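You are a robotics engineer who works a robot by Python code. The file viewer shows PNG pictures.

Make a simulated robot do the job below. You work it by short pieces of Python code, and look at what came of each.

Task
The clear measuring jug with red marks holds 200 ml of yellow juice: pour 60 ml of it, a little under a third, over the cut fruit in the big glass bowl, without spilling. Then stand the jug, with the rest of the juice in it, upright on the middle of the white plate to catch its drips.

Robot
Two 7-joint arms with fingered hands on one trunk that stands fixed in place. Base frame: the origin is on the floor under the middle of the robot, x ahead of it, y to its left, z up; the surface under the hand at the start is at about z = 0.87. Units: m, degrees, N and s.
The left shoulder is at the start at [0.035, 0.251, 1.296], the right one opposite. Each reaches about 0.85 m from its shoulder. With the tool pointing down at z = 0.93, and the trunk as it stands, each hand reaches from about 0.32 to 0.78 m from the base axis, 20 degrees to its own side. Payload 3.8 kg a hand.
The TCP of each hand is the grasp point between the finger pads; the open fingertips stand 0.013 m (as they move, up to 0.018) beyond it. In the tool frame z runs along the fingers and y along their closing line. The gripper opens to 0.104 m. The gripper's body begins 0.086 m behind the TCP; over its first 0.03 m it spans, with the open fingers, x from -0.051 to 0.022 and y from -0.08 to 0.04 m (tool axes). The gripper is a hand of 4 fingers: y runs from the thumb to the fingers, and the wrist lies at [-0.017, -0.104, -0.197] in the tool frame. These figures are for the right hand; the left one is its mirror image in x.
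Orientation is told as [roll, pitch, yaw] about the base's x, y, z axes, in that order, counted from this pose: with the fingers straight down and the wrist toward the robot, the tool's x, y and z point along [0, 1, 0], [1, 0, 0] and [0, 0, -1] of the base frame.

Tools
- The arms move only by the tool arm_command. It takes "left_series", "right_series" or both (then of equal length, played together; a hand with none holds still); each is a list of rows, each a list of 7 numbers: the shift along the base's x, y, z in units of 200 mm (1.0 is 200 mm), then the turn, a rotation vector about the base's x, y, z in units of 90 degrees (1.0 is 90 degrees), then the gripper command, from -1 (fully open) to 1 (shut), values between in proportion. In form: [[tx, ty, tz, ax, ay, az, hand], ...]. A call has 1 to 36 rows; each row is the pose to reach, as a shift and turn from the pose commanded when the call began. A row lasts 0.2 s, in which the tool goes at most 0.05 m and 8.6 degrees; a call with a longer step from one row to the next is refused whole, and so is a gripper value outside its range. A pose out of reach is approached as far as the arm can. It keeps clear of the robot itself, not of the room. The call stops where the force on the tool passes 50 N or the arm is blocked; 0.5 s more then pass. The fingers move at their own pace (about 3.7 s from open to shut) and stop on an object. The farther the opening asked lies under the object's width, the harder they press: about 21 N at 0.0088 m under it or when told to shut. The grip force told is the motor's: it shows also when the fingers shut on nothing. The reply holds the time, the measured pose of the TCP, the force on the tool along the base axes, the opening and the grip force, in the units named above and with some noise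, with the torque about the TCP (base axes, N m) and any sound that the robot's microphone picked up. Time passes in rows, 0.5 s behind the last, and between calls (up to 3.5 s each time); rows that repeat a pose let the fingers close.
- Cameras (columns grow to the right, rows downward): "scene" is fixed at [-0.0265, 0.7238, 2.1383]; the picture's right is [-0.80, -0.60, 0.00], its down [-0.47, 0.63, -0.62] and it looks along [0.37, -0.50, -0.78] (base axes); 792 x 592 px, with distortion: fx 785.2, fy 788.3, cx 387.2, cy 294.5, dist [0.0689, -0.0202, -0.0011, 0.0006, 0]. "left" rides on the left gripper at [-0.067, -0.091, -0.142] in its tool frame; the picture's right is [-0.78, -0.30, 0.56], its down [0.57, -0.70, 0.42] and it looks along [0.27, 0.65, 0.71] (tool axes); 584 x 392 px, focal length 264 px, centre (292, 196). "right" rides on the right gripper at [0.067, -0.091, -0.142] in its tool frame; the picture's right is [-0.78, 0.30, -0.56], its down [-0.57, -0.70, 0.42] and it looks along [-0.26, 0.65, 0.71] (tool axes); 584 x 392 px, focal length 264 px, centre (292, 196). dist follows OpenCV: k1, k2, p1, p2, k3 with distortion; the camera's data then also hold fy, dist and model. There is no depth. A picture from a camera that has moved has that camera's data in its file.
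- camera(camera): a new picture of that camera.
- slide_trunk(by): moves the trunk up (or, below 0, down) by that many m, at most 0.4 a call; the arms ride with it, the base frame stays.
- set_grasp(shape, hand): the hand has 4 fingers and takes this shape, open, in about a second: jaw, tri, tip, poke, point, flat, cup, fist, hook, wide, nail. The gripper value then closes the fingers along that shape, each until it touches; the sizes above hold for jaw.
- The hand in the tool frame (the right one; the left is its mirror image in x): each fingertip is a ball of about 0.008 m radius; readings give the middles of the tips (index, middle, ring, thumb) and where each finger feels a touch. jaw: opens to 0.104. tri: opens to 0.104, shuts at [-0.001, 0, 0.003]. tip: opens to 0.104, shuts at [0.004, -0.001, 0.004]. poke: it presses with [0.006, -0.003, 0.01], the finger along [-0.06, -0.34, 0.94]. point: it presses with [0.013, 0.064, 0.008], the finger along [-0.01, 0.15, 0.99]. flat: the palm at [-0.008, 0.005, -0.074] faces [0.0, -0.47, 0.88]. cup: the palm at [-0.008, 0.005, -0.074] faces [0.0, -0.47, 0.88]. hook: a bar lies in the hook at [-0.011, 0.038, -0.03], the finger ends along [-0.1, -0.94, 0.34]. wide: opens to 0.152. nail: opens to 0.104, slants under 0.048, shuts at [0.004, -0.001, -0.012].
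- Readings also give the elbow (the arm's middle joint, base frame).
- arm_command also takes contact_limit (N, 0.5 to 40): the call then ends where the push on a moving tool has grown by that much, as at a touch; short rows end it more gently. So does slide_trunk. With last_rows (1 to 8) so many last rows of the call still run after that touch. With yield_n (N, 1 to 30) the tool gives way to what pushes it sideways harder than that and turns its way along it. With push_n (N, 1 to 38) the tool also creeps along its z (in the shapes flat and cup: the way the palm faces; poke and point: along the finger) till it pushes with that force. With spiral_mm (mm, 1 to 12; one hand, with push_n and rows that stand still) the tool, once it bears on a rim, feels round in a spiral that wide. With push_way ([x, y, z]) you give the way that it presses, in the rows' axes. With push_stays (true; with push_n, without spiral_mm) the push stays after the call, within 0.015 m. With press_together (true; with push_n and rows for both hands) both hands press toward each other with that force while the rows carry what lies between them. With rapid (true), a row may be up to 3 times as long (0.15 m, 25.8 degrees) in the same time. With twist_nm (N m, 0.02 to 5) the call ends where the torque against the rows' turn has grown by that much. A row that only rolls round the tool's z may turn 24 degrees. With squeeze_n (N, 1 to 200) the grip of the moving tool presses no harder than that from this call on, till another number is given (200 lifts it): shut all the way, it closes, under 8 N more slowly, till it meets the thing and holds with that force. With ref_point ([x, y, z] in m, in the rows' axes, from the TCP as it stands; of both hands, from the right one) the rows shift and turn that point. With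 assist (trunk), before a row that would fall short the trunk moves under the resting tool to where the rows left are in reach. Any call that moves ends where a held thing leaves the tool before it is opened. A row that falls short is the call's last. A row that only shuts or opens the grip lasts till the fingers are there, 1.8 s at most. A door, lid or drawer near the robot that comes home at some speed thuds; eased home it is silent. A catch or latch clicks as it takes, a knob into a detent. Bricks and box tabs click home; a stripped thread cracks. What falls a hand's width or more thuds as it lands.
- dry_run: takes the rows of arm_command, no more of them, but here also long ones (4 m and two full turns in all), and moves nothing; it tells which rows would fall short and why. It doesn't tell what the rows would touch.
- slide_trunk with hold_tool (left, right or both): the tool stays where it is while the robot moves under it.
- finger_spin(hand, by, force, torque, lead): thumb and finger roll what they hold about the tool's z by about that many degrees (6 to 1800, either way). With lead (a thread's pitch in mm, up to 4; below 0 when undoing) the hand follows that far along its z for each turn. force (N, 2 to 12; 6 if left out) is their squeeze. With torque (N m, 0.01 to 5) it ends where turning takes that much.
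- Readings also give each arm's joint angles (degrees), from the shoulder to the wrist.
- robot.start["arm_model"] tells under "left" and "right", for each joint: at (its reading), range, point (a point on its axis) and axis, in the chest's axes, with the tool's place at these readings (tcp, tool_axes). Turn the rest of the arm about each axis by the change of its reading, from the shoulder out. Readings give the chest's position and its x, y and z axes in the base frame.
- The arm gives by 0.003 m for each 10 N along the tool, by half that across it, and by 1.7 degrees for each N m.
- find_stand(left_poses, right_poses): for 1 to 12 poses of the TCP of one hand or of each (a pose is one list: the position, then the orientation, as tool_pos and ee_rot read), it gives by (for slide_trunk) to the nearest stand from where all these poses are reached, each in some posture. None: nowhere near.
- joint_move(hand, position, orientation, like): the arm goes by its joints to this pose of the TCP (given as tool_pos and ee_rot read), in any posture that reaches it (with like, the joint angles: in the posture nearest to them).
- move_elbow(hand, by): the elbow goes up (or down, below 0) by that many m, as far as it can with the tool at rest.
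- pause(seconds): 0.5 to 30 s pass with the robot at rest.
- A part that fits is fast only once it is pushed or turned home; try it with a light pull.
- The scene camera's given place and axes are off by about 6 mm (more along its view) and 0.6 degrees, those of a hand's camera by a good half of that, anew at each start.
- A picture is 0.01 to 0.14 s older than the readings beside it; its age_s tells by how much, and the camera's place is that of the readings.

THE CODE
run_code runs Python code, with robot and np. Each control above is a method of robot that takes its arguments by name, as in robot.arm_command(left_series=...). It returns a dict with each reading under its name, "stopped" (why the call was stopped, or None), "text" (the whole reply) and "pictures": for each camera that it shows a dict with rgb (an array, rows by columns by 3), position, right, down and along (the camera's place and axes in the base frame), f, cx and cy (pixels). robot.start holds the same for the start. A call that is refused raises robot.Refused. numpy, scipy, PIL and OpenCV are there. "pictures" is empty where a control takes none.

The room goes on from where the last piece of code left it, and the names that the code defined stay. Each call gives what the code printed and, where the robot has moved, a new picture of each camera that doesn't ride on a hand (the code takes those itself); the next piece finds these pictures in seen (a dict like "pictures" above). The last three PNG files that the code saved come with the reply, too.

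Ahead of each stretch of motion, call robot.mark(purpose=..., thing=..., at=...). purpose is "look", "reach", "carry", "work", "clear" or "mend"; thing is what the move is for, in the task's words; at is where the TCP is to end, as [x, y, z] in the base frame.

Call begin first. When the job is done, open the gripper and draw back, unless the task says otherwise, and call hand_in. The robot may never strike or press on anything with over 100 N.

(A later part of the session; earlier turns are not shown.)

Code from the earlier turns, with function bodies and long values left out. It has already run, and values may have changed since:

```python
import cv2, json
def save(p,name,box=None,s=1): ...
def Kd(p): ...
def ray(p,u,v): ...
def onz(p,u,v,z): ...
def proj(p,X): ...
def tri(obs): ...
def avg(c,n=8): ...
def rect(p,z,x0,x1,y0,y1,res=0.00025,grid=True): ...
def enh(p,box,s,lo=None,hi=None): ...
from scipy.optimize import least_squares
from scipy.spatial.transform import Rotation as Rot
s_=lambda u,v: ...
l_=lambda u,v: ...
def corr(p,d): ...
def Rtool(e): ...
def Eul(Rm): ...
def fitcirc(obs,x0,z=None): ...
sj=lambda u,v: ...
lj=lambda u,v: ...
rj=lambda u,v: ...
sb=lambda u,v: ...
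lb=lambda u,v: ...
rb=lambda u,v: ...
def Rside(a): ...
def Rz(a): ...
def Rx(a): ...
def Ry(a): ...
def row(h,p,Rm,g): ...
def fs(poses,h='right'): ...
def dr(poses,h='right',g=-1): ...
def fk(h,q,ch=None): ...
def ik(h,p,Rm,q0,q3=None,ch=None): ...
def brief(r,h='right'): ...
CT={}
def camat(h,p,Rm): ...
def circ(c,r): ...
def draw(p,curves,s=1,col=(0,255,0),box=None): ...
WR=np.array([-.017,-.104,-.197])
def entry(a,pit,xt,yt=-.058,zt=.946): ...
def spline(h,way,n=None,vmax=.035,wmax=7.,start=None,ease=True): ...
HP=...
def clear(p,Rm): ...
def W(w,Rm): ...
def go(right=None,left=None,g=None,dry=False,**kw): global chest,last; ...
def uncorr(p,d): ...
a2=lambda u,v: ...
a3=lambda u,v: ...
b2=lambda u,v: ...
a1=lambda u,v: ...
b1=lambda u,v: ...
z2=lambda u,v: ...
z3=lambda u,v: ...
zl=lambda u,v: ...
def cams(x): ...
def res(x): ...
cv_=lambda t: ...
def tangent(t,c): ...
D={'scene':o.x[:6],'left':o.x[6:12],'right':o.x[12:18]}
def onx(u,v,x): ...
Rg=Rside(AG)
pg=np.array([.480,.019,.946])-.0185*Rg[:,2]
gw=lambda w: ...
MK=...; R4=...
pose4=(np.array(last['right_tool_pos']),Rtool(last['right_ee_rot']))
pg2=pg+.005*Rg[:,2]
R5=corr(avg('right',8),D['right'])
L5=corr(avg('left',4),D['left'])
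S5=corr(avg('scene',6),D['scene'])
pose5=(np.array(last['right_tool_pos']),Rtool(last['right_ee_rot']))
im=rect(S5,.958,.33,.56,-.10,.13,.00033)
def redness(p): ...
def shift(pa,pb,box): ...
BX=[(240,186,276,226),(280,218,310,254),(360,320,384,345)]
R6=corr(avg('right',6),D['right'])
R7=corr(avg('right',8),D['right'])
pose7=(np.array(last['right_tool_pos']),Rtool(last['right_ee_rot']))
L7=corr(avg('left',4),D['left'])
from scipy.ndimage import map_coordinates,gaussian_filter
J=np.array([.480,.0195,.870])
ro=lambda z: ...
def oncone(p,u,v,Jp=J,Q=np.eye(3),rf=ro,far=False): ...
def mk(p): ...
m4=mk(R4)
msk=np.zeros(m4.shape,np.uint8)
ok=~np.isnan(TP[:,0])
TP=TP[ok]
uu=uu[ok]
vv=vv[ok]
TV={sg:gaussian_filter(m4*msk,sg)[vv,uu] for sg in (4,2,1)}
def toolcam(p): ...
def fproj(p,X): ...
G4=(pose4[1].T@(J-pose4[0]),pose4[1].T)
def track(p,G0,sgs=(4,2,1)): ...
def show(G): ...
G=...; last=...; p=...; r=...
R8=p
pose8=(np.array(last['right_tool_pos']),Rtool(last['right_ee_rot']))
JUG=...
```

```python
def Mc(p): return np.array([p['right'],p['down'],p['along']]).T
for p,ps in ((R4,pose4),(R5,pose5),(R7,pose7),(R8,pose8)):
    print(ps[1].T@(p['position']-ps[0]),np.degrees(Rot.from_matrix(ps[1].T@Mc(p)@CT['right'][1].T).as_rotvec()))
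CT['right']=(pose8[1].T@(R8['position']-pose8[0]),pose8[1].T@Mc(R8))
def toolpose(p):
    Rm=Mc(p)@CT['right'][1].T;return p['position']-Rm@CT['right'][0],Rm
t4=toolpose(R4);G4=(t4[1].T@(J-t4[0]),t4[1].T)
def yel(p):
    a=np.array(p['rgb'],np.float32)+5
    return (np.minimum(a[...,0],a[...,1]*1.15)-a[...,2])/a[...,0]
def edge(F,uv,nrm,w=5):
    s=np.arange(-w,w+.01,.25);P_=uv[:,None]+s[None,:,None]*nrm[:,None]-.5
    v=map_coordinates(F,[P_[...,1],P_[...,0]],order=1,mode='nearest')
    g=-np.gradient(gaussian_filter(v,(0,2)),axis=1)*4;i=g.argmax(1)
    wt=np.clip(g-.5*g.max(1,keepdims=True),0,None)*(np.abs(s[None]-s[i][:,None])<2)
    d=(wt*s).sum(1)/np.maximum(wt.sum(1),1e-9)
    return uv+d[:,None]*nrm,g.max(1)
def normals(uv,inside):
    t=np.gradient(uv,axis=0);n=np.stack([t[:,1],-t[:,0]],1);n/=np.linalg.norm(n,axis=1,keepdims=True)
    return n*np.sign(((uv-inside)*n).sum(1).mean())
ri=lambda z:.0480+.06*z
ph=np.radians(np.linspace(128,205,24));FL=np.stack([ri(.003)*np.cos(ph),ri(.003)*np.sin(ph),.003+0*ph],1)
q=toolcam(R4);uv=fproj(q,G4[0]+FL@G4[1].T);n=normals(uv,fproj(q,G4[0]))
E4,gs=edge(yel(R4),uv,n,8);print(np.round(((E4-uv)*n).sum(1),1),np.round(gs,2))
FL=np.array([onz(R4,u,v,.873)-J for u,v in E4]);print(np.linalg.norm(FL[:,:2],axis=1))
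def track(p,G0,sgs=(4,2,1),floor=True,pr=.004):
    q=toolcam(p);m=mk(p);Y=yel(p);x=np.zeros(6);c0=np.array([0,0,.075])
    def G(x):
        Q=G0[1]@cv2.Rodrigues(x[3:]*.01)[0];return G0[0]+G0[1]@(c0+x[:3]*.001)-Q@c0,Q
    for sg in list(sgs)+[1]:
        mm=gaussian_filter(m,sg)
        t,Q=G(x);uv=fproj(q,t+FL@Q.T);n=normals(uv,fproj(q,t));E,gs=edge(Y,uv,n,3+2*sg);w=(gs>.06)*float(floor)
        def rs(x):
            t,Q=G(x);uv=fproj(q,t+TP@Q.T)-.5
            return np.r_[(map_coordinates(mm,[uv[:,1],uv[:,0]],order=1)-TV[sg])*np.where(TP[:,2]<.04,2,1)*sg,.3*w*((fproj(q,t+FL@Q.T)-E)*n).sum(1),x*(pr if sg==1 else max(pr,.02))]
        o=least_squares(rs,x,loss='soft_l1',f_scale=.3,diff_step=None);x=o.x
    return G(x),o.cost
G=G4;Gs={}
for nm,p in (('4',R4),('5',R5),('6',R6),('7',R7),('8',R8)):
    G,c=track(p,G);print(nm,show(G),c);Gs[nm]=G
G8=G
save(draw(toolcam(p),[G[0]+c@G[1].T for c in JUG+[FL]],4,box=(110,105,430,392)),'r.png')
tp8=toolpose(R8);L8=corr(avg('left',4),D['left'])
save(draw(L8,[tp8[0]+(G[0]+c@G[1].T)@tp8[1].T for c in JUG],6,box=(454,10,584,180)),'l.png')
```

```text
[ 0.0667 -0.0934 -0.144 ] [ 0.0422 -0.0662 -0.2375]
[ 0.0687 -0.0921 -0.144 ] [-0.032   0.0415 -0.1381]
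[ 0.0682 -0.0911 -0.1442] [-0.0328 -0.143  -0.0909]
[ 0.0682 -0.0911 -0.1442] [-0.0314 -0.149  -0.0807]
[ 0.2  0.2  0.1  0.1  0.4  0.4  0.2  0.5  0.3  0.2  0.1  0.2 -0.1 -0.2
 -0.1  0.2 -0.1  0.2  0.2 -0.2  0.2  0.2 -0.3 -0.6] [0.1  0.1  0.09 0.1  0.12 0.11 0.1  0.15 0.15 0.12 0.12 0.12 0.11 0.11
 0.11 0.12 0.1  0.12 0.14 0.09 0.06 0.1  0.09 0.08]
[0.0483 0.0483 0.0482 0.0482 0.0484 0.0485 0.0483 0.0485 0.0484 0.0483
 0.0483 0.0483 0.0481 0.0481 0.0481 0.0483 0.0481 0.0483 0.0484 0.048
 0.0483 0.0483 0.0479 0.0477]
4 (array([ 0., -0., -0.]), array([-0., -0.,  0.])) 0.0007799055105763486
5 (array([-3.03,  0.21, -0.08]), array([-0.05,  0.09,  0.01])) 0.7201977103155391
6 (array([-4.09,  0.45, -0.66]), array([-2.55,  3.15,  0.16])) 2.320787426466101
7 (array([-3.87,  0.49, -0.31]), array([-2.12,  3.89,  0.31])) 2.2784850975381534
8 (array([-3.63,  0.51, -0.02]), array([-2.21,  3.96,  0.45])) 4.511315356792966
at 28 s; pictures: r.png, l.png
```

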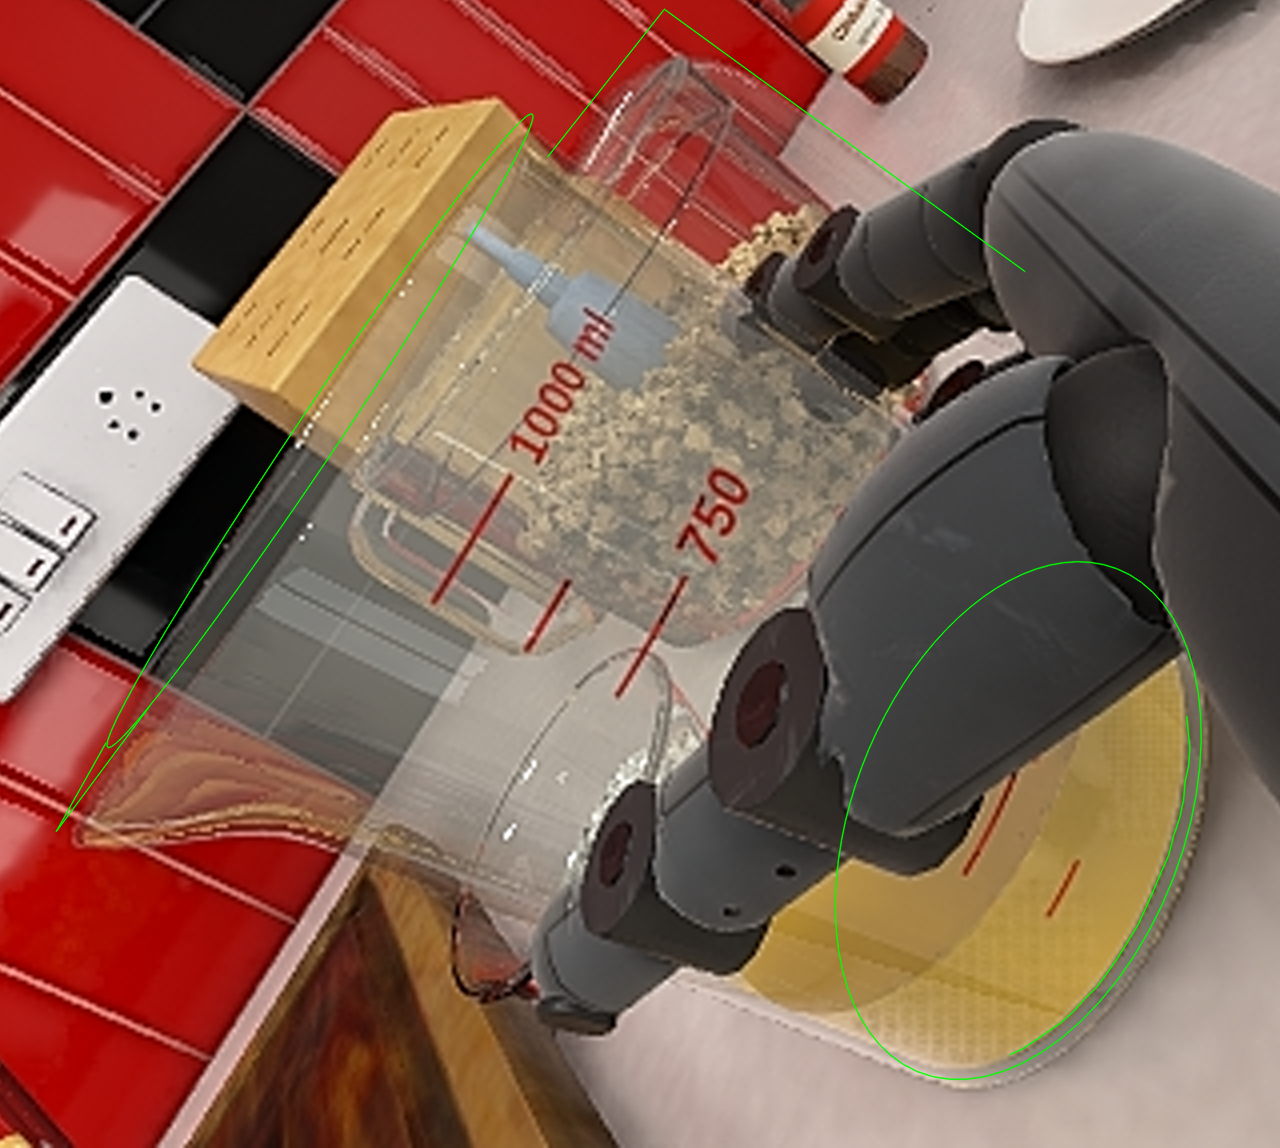

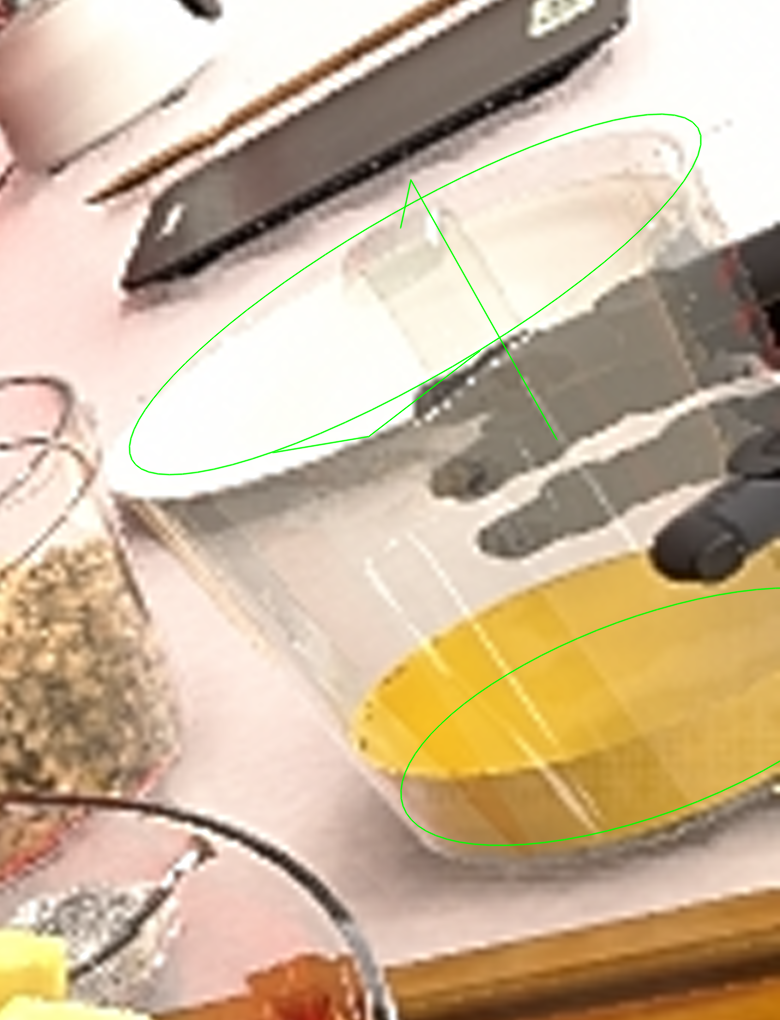

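```python
def mk(p):
    a=np.array(p['rgb'],float)+5
    return np.clip((.68-a[...,1]/a[...,0])/.35,0,1)
G=G4;Gs={}
for nm,p in (('4',R4),('5',R5),('6',R6),('7',R7),('8',R8)):
    G,c=track(p,G);print(nm,show(G),round(c,2),'axis in tool',G[0]+G[1]@[0,0,.075]);Gs[nm]=G
G8=G
save(draw(toolcam(p),[G[0]+c@G[1].T for c in JUG+[FL]],4,box=(110,105,430,392)),'r.png')
save(draw(L8,[tp8[0]+(G[0]+c@G[1].T)@tp8[1].T for c in JUG],6,box=(454,10,584,180)),'l.png')
```

```text
4 (array([-0.,  0.,  0.]), array([-0., -0.,  0.])) 0.0 axis in tool [-0.0013  0.0016  0.0176]
5 (array([-3.03,  0.47, -0.05]), array([-0.12,  0.06,  0.32])) 0.67 axis in tool [-0.0013  0.      0.0149]
6 (array([-2.3 ,  1.13, -2.29]), array([-2.47,  4.2 ,  1.46])) 0.75 axis in tool [-0.0036 -0.0003  0.0159]
7 (array([-2.23,  1.36, -1.7 ]), array([-1.86,  4.79,  1.65])) 0.93 axis in tool [-0.003  -0.0005  0.016 ]
8 (array([-0.91,  0.93, -2.43]), array([-2.47,  5.63,  2.03])) 1.19 axis in tool [-0.0037  0.0004  0.0171]
at 28 s; pictures: r.png, l.png
```

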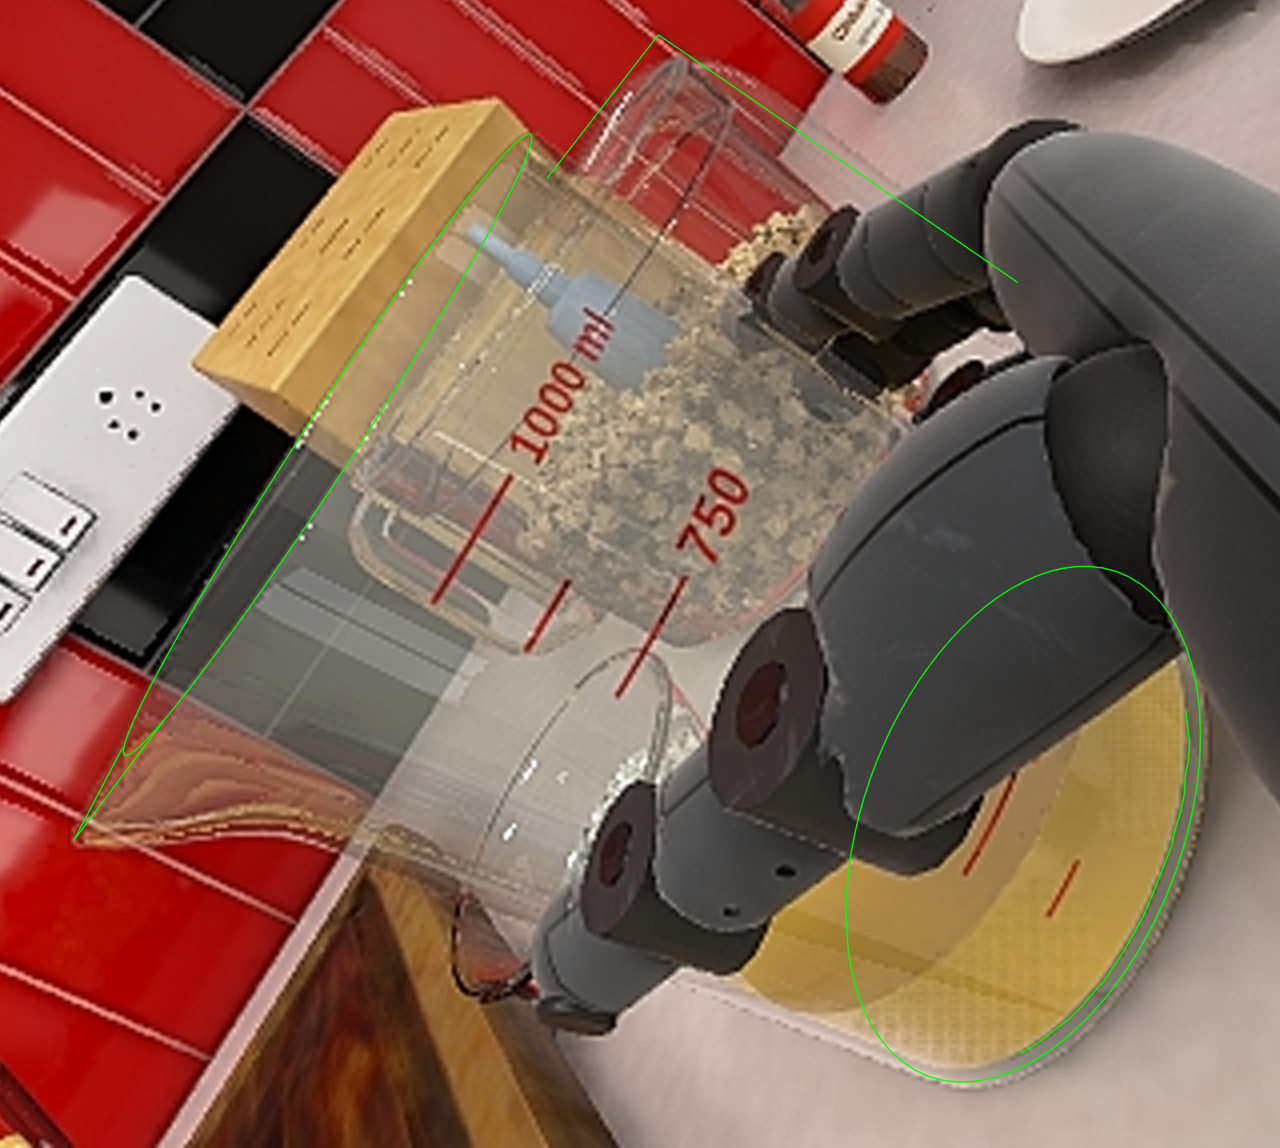

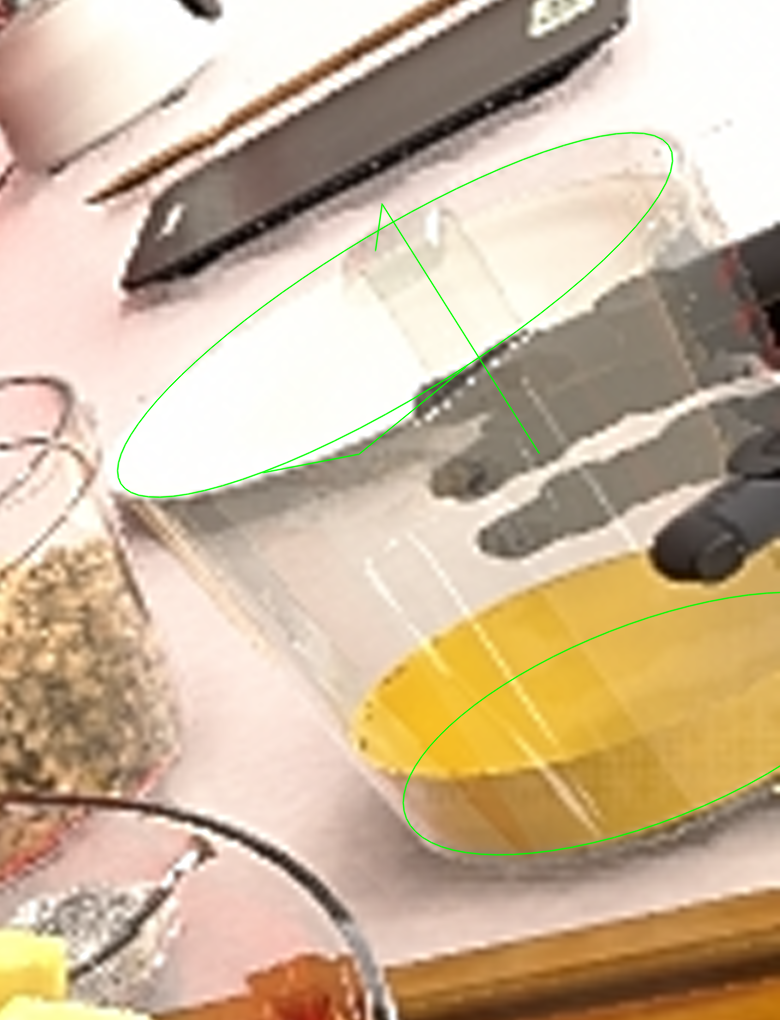

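```python
from scipy.optimize import brentq
zs=np.array([.0190,.0354,.051,.0657,.0799,.0936,.1068,.1198]);Vs=np.arange(1,9)*125.
def Vup(z,a,b,z0): return np.pi/3/b*((a+b*z)**3-(a+b*z0)**3)*1e6
o=least_squares(lambda x:Vup(zs,*x)-Vs,[.048,.06,.003]);print(o.x,o.fun);IA,IB,Z0=o.x
ri=lambda z:IA+IB*z
ZZ=np.linspace(Z0,.143,400)
def vol(up,h):
    s=max(np.hypot(up[0],up[1]),1e-4);r=ri(ZZ);d=np.clip((h-up[2]*ZZ)/s/r,-1,1)
    return np.trapezoid(r*r*(np.pi-np.arccos(d)+d*np.sqrt(1-d*d)),ZZ)*1e6
if not hasattr(np,'trapezoid'): np.trapezoid=np.trapz
def level(up,Vv): return brentq(lambda h:vol(up,h)-Vv,-.06,.15)
for t in range(58,80,2):
    up=Rx(-t).T@[0,0,1];print(t,[round(vol(up,up@l)) for l in ([0,.070,.143],[0,.0572,.143],[0,.056,.114])])
BW=np.array([.613,.318,1.012]);LIP=np.array([0,.0715,.143]);C0=np.array([0,0,.075]);PSI=20
def tool_for(Jp,Q,G): Rm=Q@G[1].T;return Jp-Rm@G[0],Rm
def bymid(c,psi,t,G): Q=Rz(psi)@Rx(-t);return tool_for(np.array(c)-Q@C0,Q,G)
def pourpose(t,G,cl=.018,xy=(.612,.306)):
    Q=Rz(PSI)@Rx(-t);z=BW[2]+cl+(Q@(LIP-[0,.05,0]))[2]
    return tool_for(np.array([xy[0],xy[1],z])-Q@LIP,Q,G)
SURF=np.vstack([circ([0,0,z],ro(z)) for z in np.linspace(0,.143,30)])
def bowlclear(ps,G):
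    X=np.vstack([ps[0]+(G[0]+SURF@G[1].T)@ps[1].T]);H_=ps[0]+np.vstack([HP,[[0,-.08,-.14]],[WR],[CT['right'][0]]])@ps[1].T
    f=lambda X:np.hypot(np.maximum(np.linalg.norm(X[:,:2]-BW[:2],axis=1)-.143,0),np.maximum(X[:,2]-BW[2],0)).min()
    return round(float(f(X)),3),round(float(f(H_)),3)
way=[bymid([.487,.03,1.03],3,1,G8),bymid([.54,.095,1.12],8,8,G8),bymid([.615,.19,1.13],17,30,G8),pourpose(55,G8)]
pr=spline('right',way,vmax=.022,wmax=4.5);print(len(pr),[bowlclear(x,G8) for x in pr])
print(dr(pr+[pourpose(65,G8),pourpose(78,G8)],g=1))
PL=np.array([.554,-.335,.876])
back=[bymid([.60,.17,1.13],15,20,G8),bymid([.52,0,1.11],10,0,G8),bymid([.51,-.2,1.05],5,0,G8),bymid(PL+[0,0,.11],0,0,G8),bymid(PL+C0,0,0,G8)]
print(dr(pr[1::2]+[pourpose(78,G8)]+back,g=1))
```

```text
[0.0475 0.0729 0.002 ] [-0.8114  0.4454  1.2718  0.0661 -0.4325 -0.6439 -0.9889  1.0934]
58 [285, 429, 245]
60 [244, 384, 218]
62 [205, 342, 192]
64 [168, 300, 167]
66 [135, 261, 144]
68 [104, 224, 122]
70 [77, 188, 102]
72 [53, 155, 83]
74 [33, 124, 65]
76 [17, 95, 49]
78 [6, 69, 35]
23 [(0.12, 0.156), (0.121, 0.155), (0.122, 0.152), (0.12, 0.149), (0.116, 0.147), (0.108, 0.143), (0.097, 0.139), (0.085, 0.135), (0.073, 0.131), (0.063, 0.125), (0.052, 0.117), (0.04, 0.107), (0.031, 0.098), (0.029, 0.093), (0.029, 0.09), (0.028, 0.085), (0.028, 0.08), (0.026, 0.075), (0.025, 0.068), (0.023, 0.062), (0.021, 0.054), (0.019, 0.049), (0.018, 0.046)]
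every row is in reach
every row is in reach
at 28 s; pictures: scene
```

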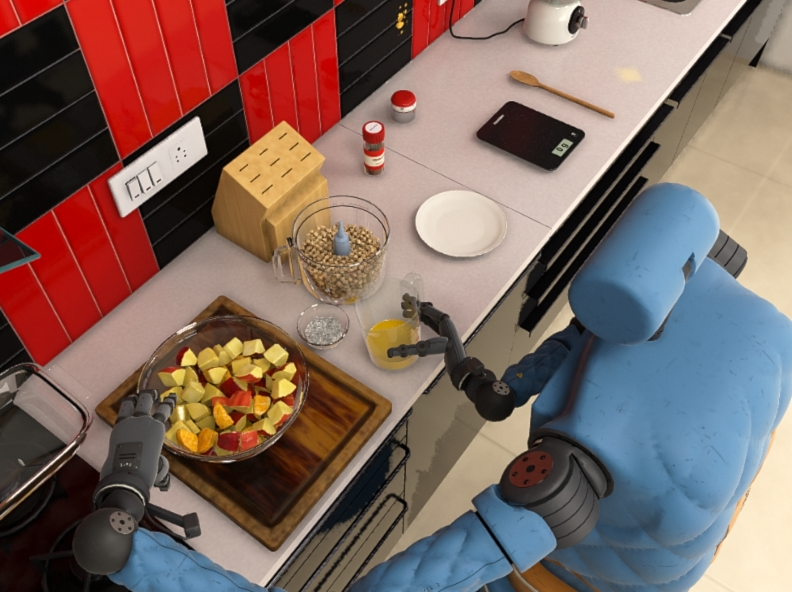

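```python
o=least_squares(lambda x:Vup(zs,x[0],.066,x[1])-Vs,[.048,.003]);IA,Z0=o.x;IB=.066;ZZ=np.linspace(Z0,.143,400);print(o.x,o.fun)
way=[bymid([.487,.03,1.03],3,1,G8),bymid([.54,.095,1.122],8,8,G8),bymid([.615,.19,1.132],17,30,G8),pourpose(56,G8,cl=.02)]
pr=spline('right',way,vmax=.022,wmax=4.5)
robot.mark(purpose='carry',thing='measuring jug',at=[float(v) for v in pr[-1][0]])
r=go(pr);brief(r)
def state(p,G):
    tp_=toolpose(p);Q=tp_[1]@G[1];Jp=tp_[0]+tp_[1]@G[0];up=Q[2]
    return Jp,Q,np.degrees(np.arccos(up[2])),np.degrees(np.arctan2(up[0],-up[1]))
R9=corr(avg('right',4),D['right']);L9=corr(avg('left',4),D['left'])
G9,c=track(R9,G8,floor=False);Jp,Q,tl,sd=state(R9,G9);print(show(G9),c,G9[0]+G9[1]@C0,tl,sd,Jp+Q@LIP)
save(draw(R9,[Jp+c@Q.T for c in JUG],4,box=(90,105,430,392)),'r.png');save(draw(L9,[],4,box=(260,40,560,330)),'l.png')
```

```text
[0.048  0.0026] [-2.5091  0.2934  2.0708  1.2769  0.7114 -0.0136 -1.2856 -0.5443]
t 33.5 stop None {'tool_pos': [0.6311, 0.2092, 1.1206], 'ee_rot': [69.1, -51.0, -37.1], 'contact_force': [-0.4, 0.4, -4.7], 'ft_torque': [0.04, 0.07, -0.02], 'width': 0.1008, 'finger_force': 20.2, 'shape': 'wide', 'fingertips': [[0.0117, 0.0596, 0.0032], [-0.0111, 0.0569, 0.0048], [-0.0335, 0.0546, 0.0006], [0.0003, -0.0603, 0.0012]], 'touch': [[0.0117, 0.0517, 0.0004], [-0.011, 0.0529, 0.0044], [-0.034, 0.0498, 0.0019], [0.0005, -0.0521, -0.0041]], 'joint angles': [82.7, -9.0, -91.6, 74.4, -32.2, -71.8, 137.1], 'elbow': [0.3662, -0.1721, 1.0948]} {"right joints allow a turn about the tool's z of": [80.0, -170.0], 'trunk travel left (down, up)': [-0.326, 0.43], 'chest position': [0.046, 0.0028, 1.175], 'chest axes': [[0.9936, -0.0003, -0.1131], [0.0, 1.0, -0.0023], [0.1131, 0.0022, 0.9936]]}
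(array([-1.1 , -0.67, -1.26]), array([-2.13,  5.03,  0.58])) 11.198807871959486 [-0.0025  0.0018  0.0163] 55.76703822314436 1.647994919197615 [0.6132 0.3076 1.0965]
at 34 s; pictures: scene, r.png, l.png
```

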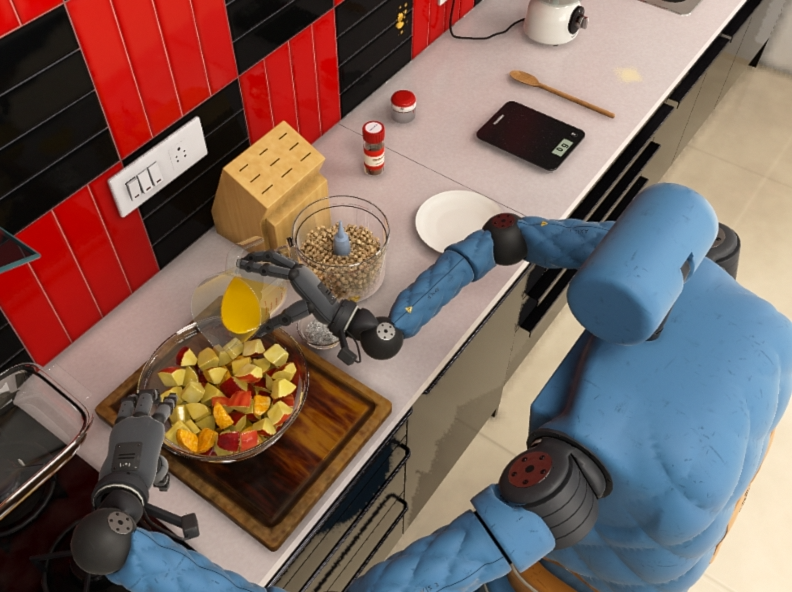

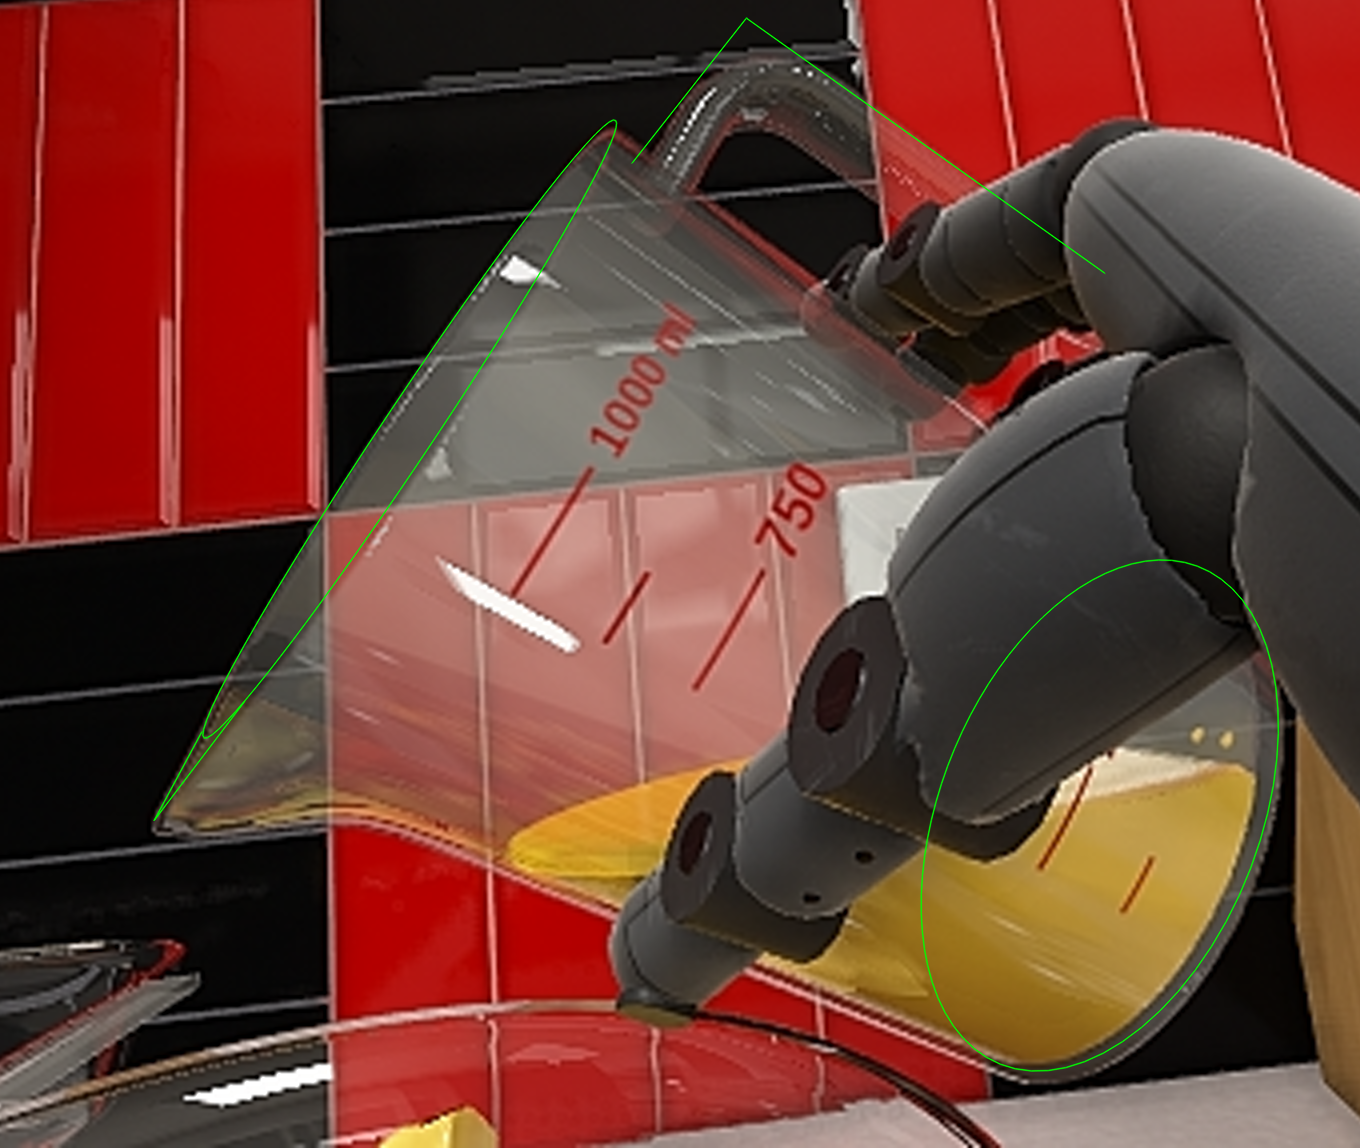

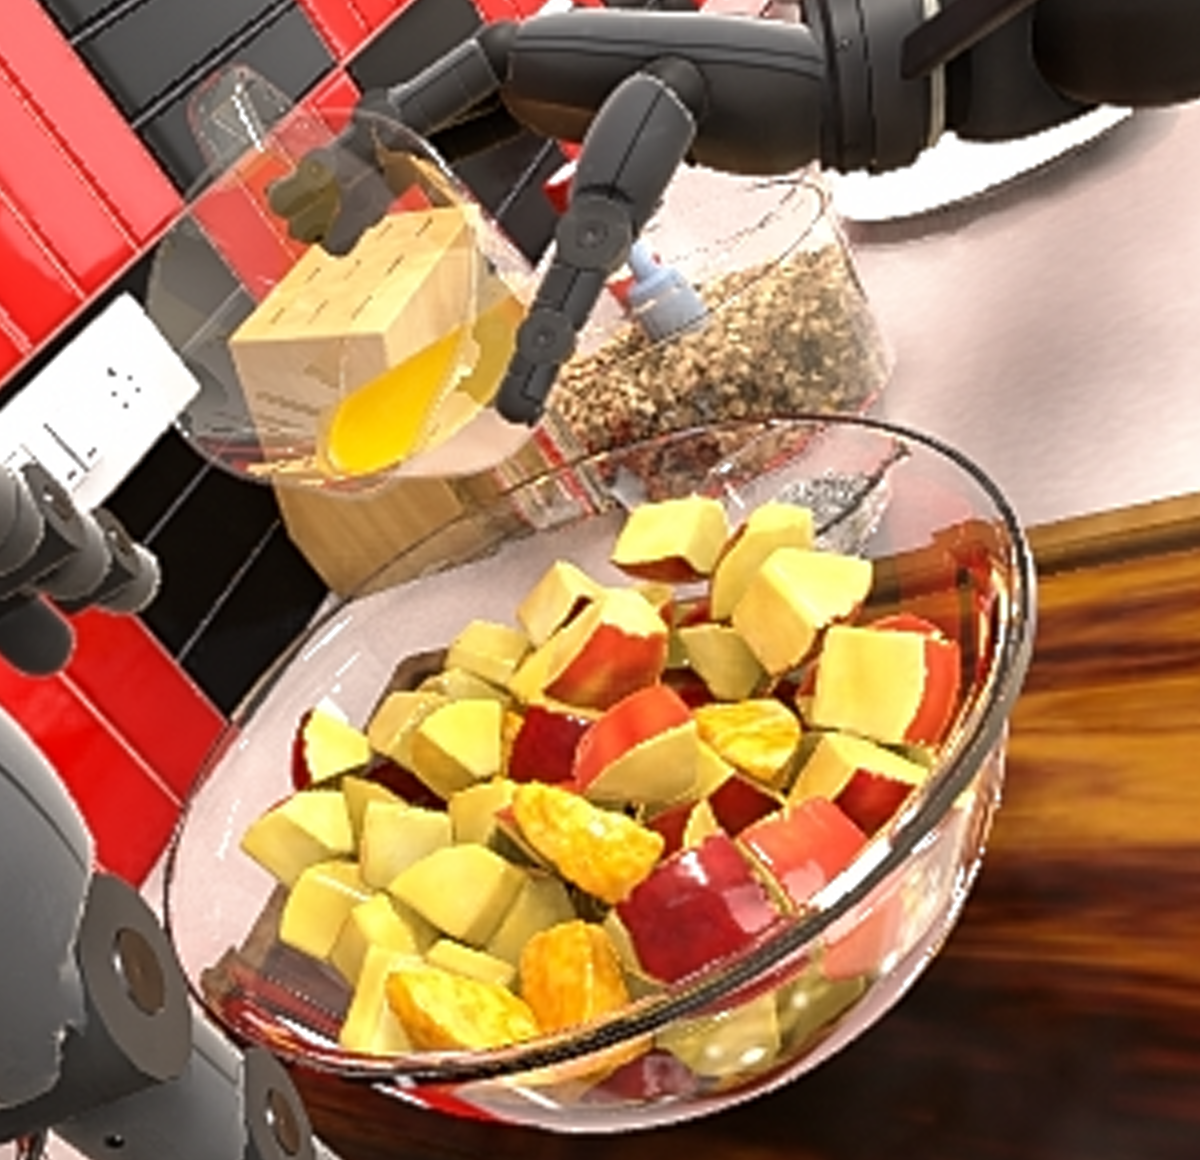

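```python
def mk(p):
    a=np.array(p['rgb'],float)+5;q=np.clip(a[...,1]/a[...,0],0,1)
    cl=cv2.morphologyEx(q,cv2.MORPH_CLOSE,np.ones((5,5)))
    return np.clip(((cl-q)/cl-.12)/.55,0,1)
m4=mk(R4);TV={sg:gaussian_filter(m4*msk,sg)[vv,uu] for sg in (4,2,1)}
HM=np.zeros((392,584),np.uint8)
poly=np.array([(603,940),(660,862),(672,815),(715,765),(738,768),(784,735),(795,655),(850,595),(885,590),(895,535),(960,450),(800,320),(830,240),(1100,110),(2000,200),(2000,1200),(1360,850),(1250,660),(1068,785),(1050,840),(990,870),(930,860),(848,915),(840,960),(790,975),(755,968),(705,1030),(615,1030)])/4+[90,105]
cv2.fillPoly(HM,[poly.astype(np.int32)],1);HD=cv2.distanceTransform(1-HM,cv2.DIST_L2,3)
def free(uv,m=5): return map_coordinates(HD,[uv[:,1],uv[:,0]],order=1)>m
def ring(ph,z): return np.stack([ri(z)*np.cos(ph),ri(z)*np.sin(ph),z+0*ph],1)
def waterline(up,h,n=181):
    ph=np.radians(np.linspace(-30,210,n));k=up[0]*np.cos(ph)+up[1]*np.sin(ph)
    z=(h-IA*k)/(up[2]+IB*k);return ring(ph,z),np.degrees(ph)
FL=ring(np.radians(np.linspace(112,205,32)),Z0)
def silh(cam,z):
    d=np.hypot(cam[0],cam[1]);a=np.arctan2(cam[1],cam[0])-np.arccos(ri(cam[2])/d);return ring(a+0*z,z)
ZS=np.linspace(.008,.042,12)
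def track(p,G0,Vv=200,sgs=(2,1,1),pr=.004):
    q=toolcam(p);m=mk(p);Y=yel(p).astype(float);x=np.zeros(6);Rt=toolpose(p)[1]
    def G(x):
        Q=G0[1]@cv2.Rodrigues(x[3:]*.01)[0];return G0[0]+G0[1]@(C0+x[:3]*.001)-Q@C0,Q
    def pts(t,Q): return np.vstack([FL,silh(Q.T@(q['position']-t),ZS)])
    for sg in sgs:
        mm=gaussian_filter(m,sg)
        t,Q=G(x);X=pts(t,Q);uv=fproj(q,t+X@Q.T);ins=fproj(q,t+Q@[0,0,.02]);n=np.vstack([normals(uv[:32],ins),normals(uv[32:],ins)])
        up=(Rt@Q)[2];E,gs=edge(Y,uv,n,1+2*sg);w=(gs>.06)&(X@up<level(up,Vv)-.005)&free(uv)
        def rs(x):
            t,Q=G(x);uv=fproj(q,t+TP@Q.T)-.5
            return np.r_[(map_coordinates(mm,[uv[:,1],uv[:,0]],order=1)-TV[sg])*np.where(TP[:,2]<.04,2,1)*sg,.3*w*((fproj(q,t+pts(t,Q)@Q.T)-E)*n).sum(1),x*(pr if sg==1 else .02)]
        o=least_squares(rs,x,loss='soft_l1',f_scale=.3);x=o.x
    return G(x),o.cost
def gauge(p,G,V0):
    Jp,Q,tl,sd=state(p,G);up=Q[2];Y=yel(p).astype(float);out={}
    for nm in ('far','near'):
        h=level(up,V0)
        for wd in (8,3):
            X,ph=waterline(up,h);uv=fproj(p,Jp+X@Q.T)
            k=(X[:,2]>.006)&(X[:,2]<.108)&free(uv)&((ph<68)&(X[:,2]>.05) if nm=='far' else (ph>120)&(X[:,2]<.04))
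            if k.sum()<3: h=None;break
            n=normals(uv[k],fproj(p,Jp+X[k].mean(0)@Q.T-[0,0,.03]))
            E,gs=edge(Y,uv[k],n,wd)
            hs=np.array([oncone(p,u,v,Jp,Q,ri,far=nm=='far')@up for u,v in E]);h=np.nanmedian(hs)
        out[nm]=None if h is None else (round(float(vol(up,h)),1),int(k.sum()),round(float(np.nanstd(hs)*1000),2))
    return out
def wl(p,G,Vv):
    Jp,Q,tl,sd=state(p,G);X,ph=waterline(Q[2],level(Q[2],Vv));return Jp+X[(X[:,2]>Z0)&(X[:,2]<.143)]@Q.T
G9,c=track(R9,G8);print(show(G9),c,state(R9,G9)[2:],gauge(R9,G9,200))
R10=corr(avg('right',4),D['right']);G10,c=track(R10,G9);print(show(G10),c,G10[0]+G10[1]@C0,state(R10,G10)[2:],gauge(R10,G10,200))
for i in range(3):
    p=corr(avg('right',1),D['right']);G,c=track(p,G10);print(round(state(p,G)[2],2),gauge(p,G,200),p['age_s'])
save(draw(R10,[wl(R10,G10,200),wl(R10,G10,140)],5,box=(110,230,420,392)),'r.png')
```

```text
(array([ 0.06, -0.43, -2.46]), array([-2.04,  5.9 ,  1.2 ])) 1.5709012292090725 (np.float64(55.6864733706309), np.float64(0.428209407803408)) {'far': (188.1, 21, 0.19), 'near': (209.7, 16, 0.23)}
(array([ 0.14, -0.41, -2.45]), array([-2.02,  5.74,  1.29])) 1.5196375144210763 [-0.0037  0.002   0.0176] (np.float64(55.684581984231485), np.float64(0.446248254282466)) {'far': (189.7, 22, 0.37), 'near': (207.6, 16, 0.33)}
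55.69 {'far': (189.6, 22, 0.38), 'near': (207.7, 16, 0.32)} 0.052
55.68 {'far': (189.7, 22, 0.38), 'near': (207.6, 16, 0.3)} 0.052
55.69 {'far': (189.5, 22, 0.37), 'near': (207.5, 16, 0.32)} 0.052
at 34 s; pictures: r.png
```

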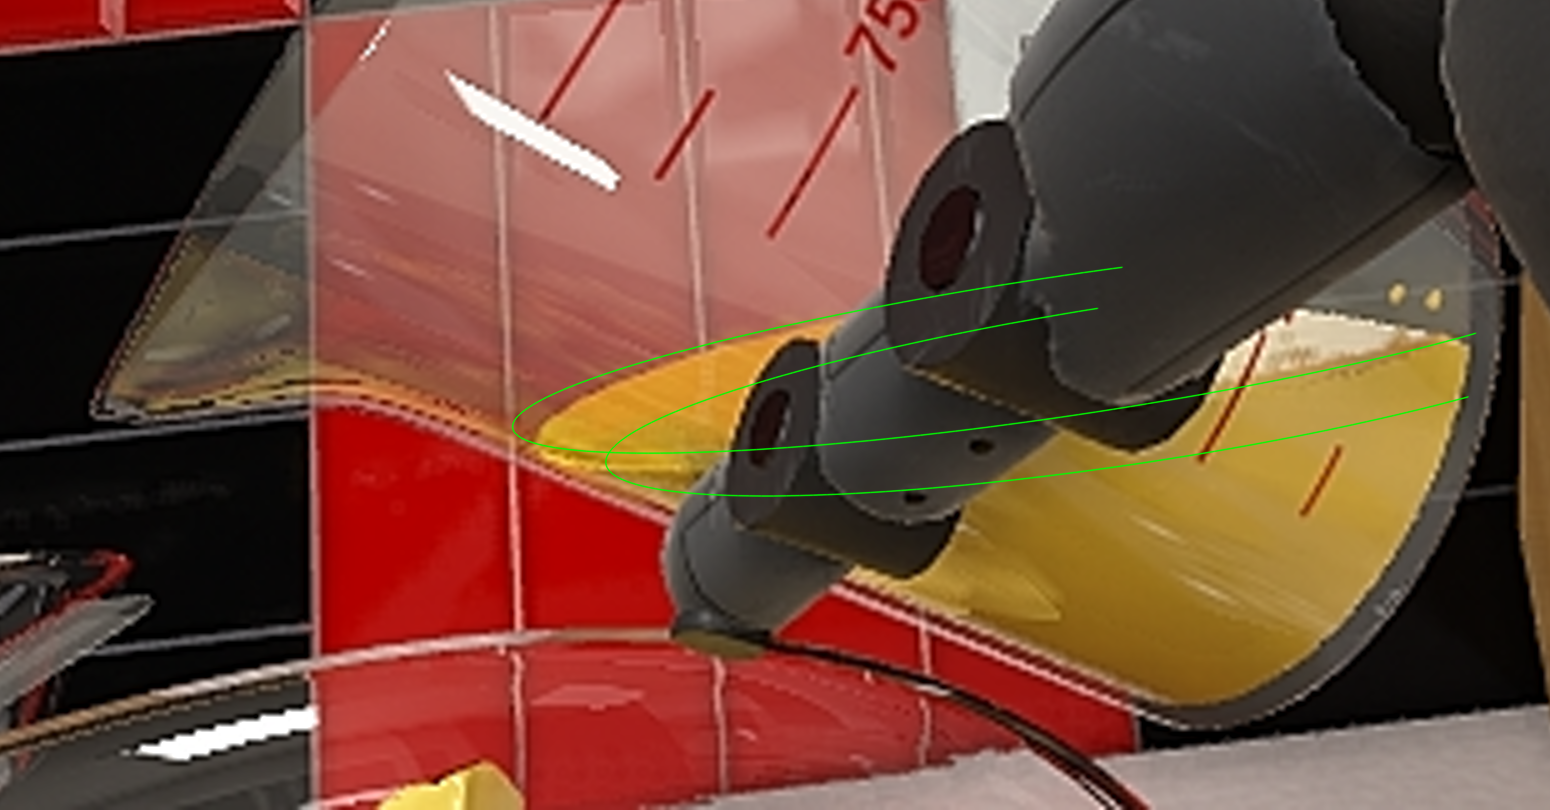

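```python
G=G10;Vest=200;LOG=[]
def measure(left=False):
    global G,Vest,pR,pL
    pR=corr(avg('right',1),D['right']);G2,c=track(pR,G,Vest)
    if c<8: G=G2
    Jp,Q,tl,sd=state(pR,G);g=gauge(pR,G,Vest)
    vs=[v[0] for v in g.values() if v];Vest=float(np.mean(vs))
    LOG.append((last['time'],tl,g,pR,G))
    print(last['time'],'tilt %.2f side %.1f'%(tl,sd),g,'V %.1f cost %.1f'%(Vest,c),'zc %.4f'%(G[0]+G[1]@C0)[2],'lip',Jp+Q@LIP)
    if left: pL=corr(avg('left',1),D['left'])
    return Vest
GP=G10;TC=55.7
def tilt_to(t,n):
    global TC
    ts=TC+(t-TC)*np.arange(1,n+1)/n
    r=go([pourpose(x,GP) for x in ts]);TC=t
    ex={k:v for k,v in r.items() if 'sound' in k or 'heard' in k}
    if ex or r['stopped']: print(ex,r['stopped'])
    return r
robot.mark(purpose='work',thing='pour juice from the measuring jug over the cut fruit',at=[float(v) for v in pourpose(68,GP)[0]])
tilt_to(61,4);measure();a=draw(pR,[],3,box=(90,230,420,392))
tilt_to(64,4);measure(True)
save(np.vstack([a,draw(pR,[],3,box=(90,230,420,392))]),'r.png');save(draw(pL,[],4,box=(260,40,560,330)),'l.png')
```

```text
35.8 tilt 60.80 side 0.0 {'far': (193.1, 26, 0.29), 'near': (200.9, 13, 0.37)} V 197.0 cost 1.5 zc 0.0175 lip [0.6116 0.3093 1.0801]
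37.2 tilt 64.76 side -1.4 {'far': (184.5, 23, 0.37), 'near': (203.6, 11, 0.28)} V 194.1 cost 2.5 zc 0.0177 lip [0.6133 0.308  1.0712]
at 37 s; pictures: scene, r.png, l.png
```

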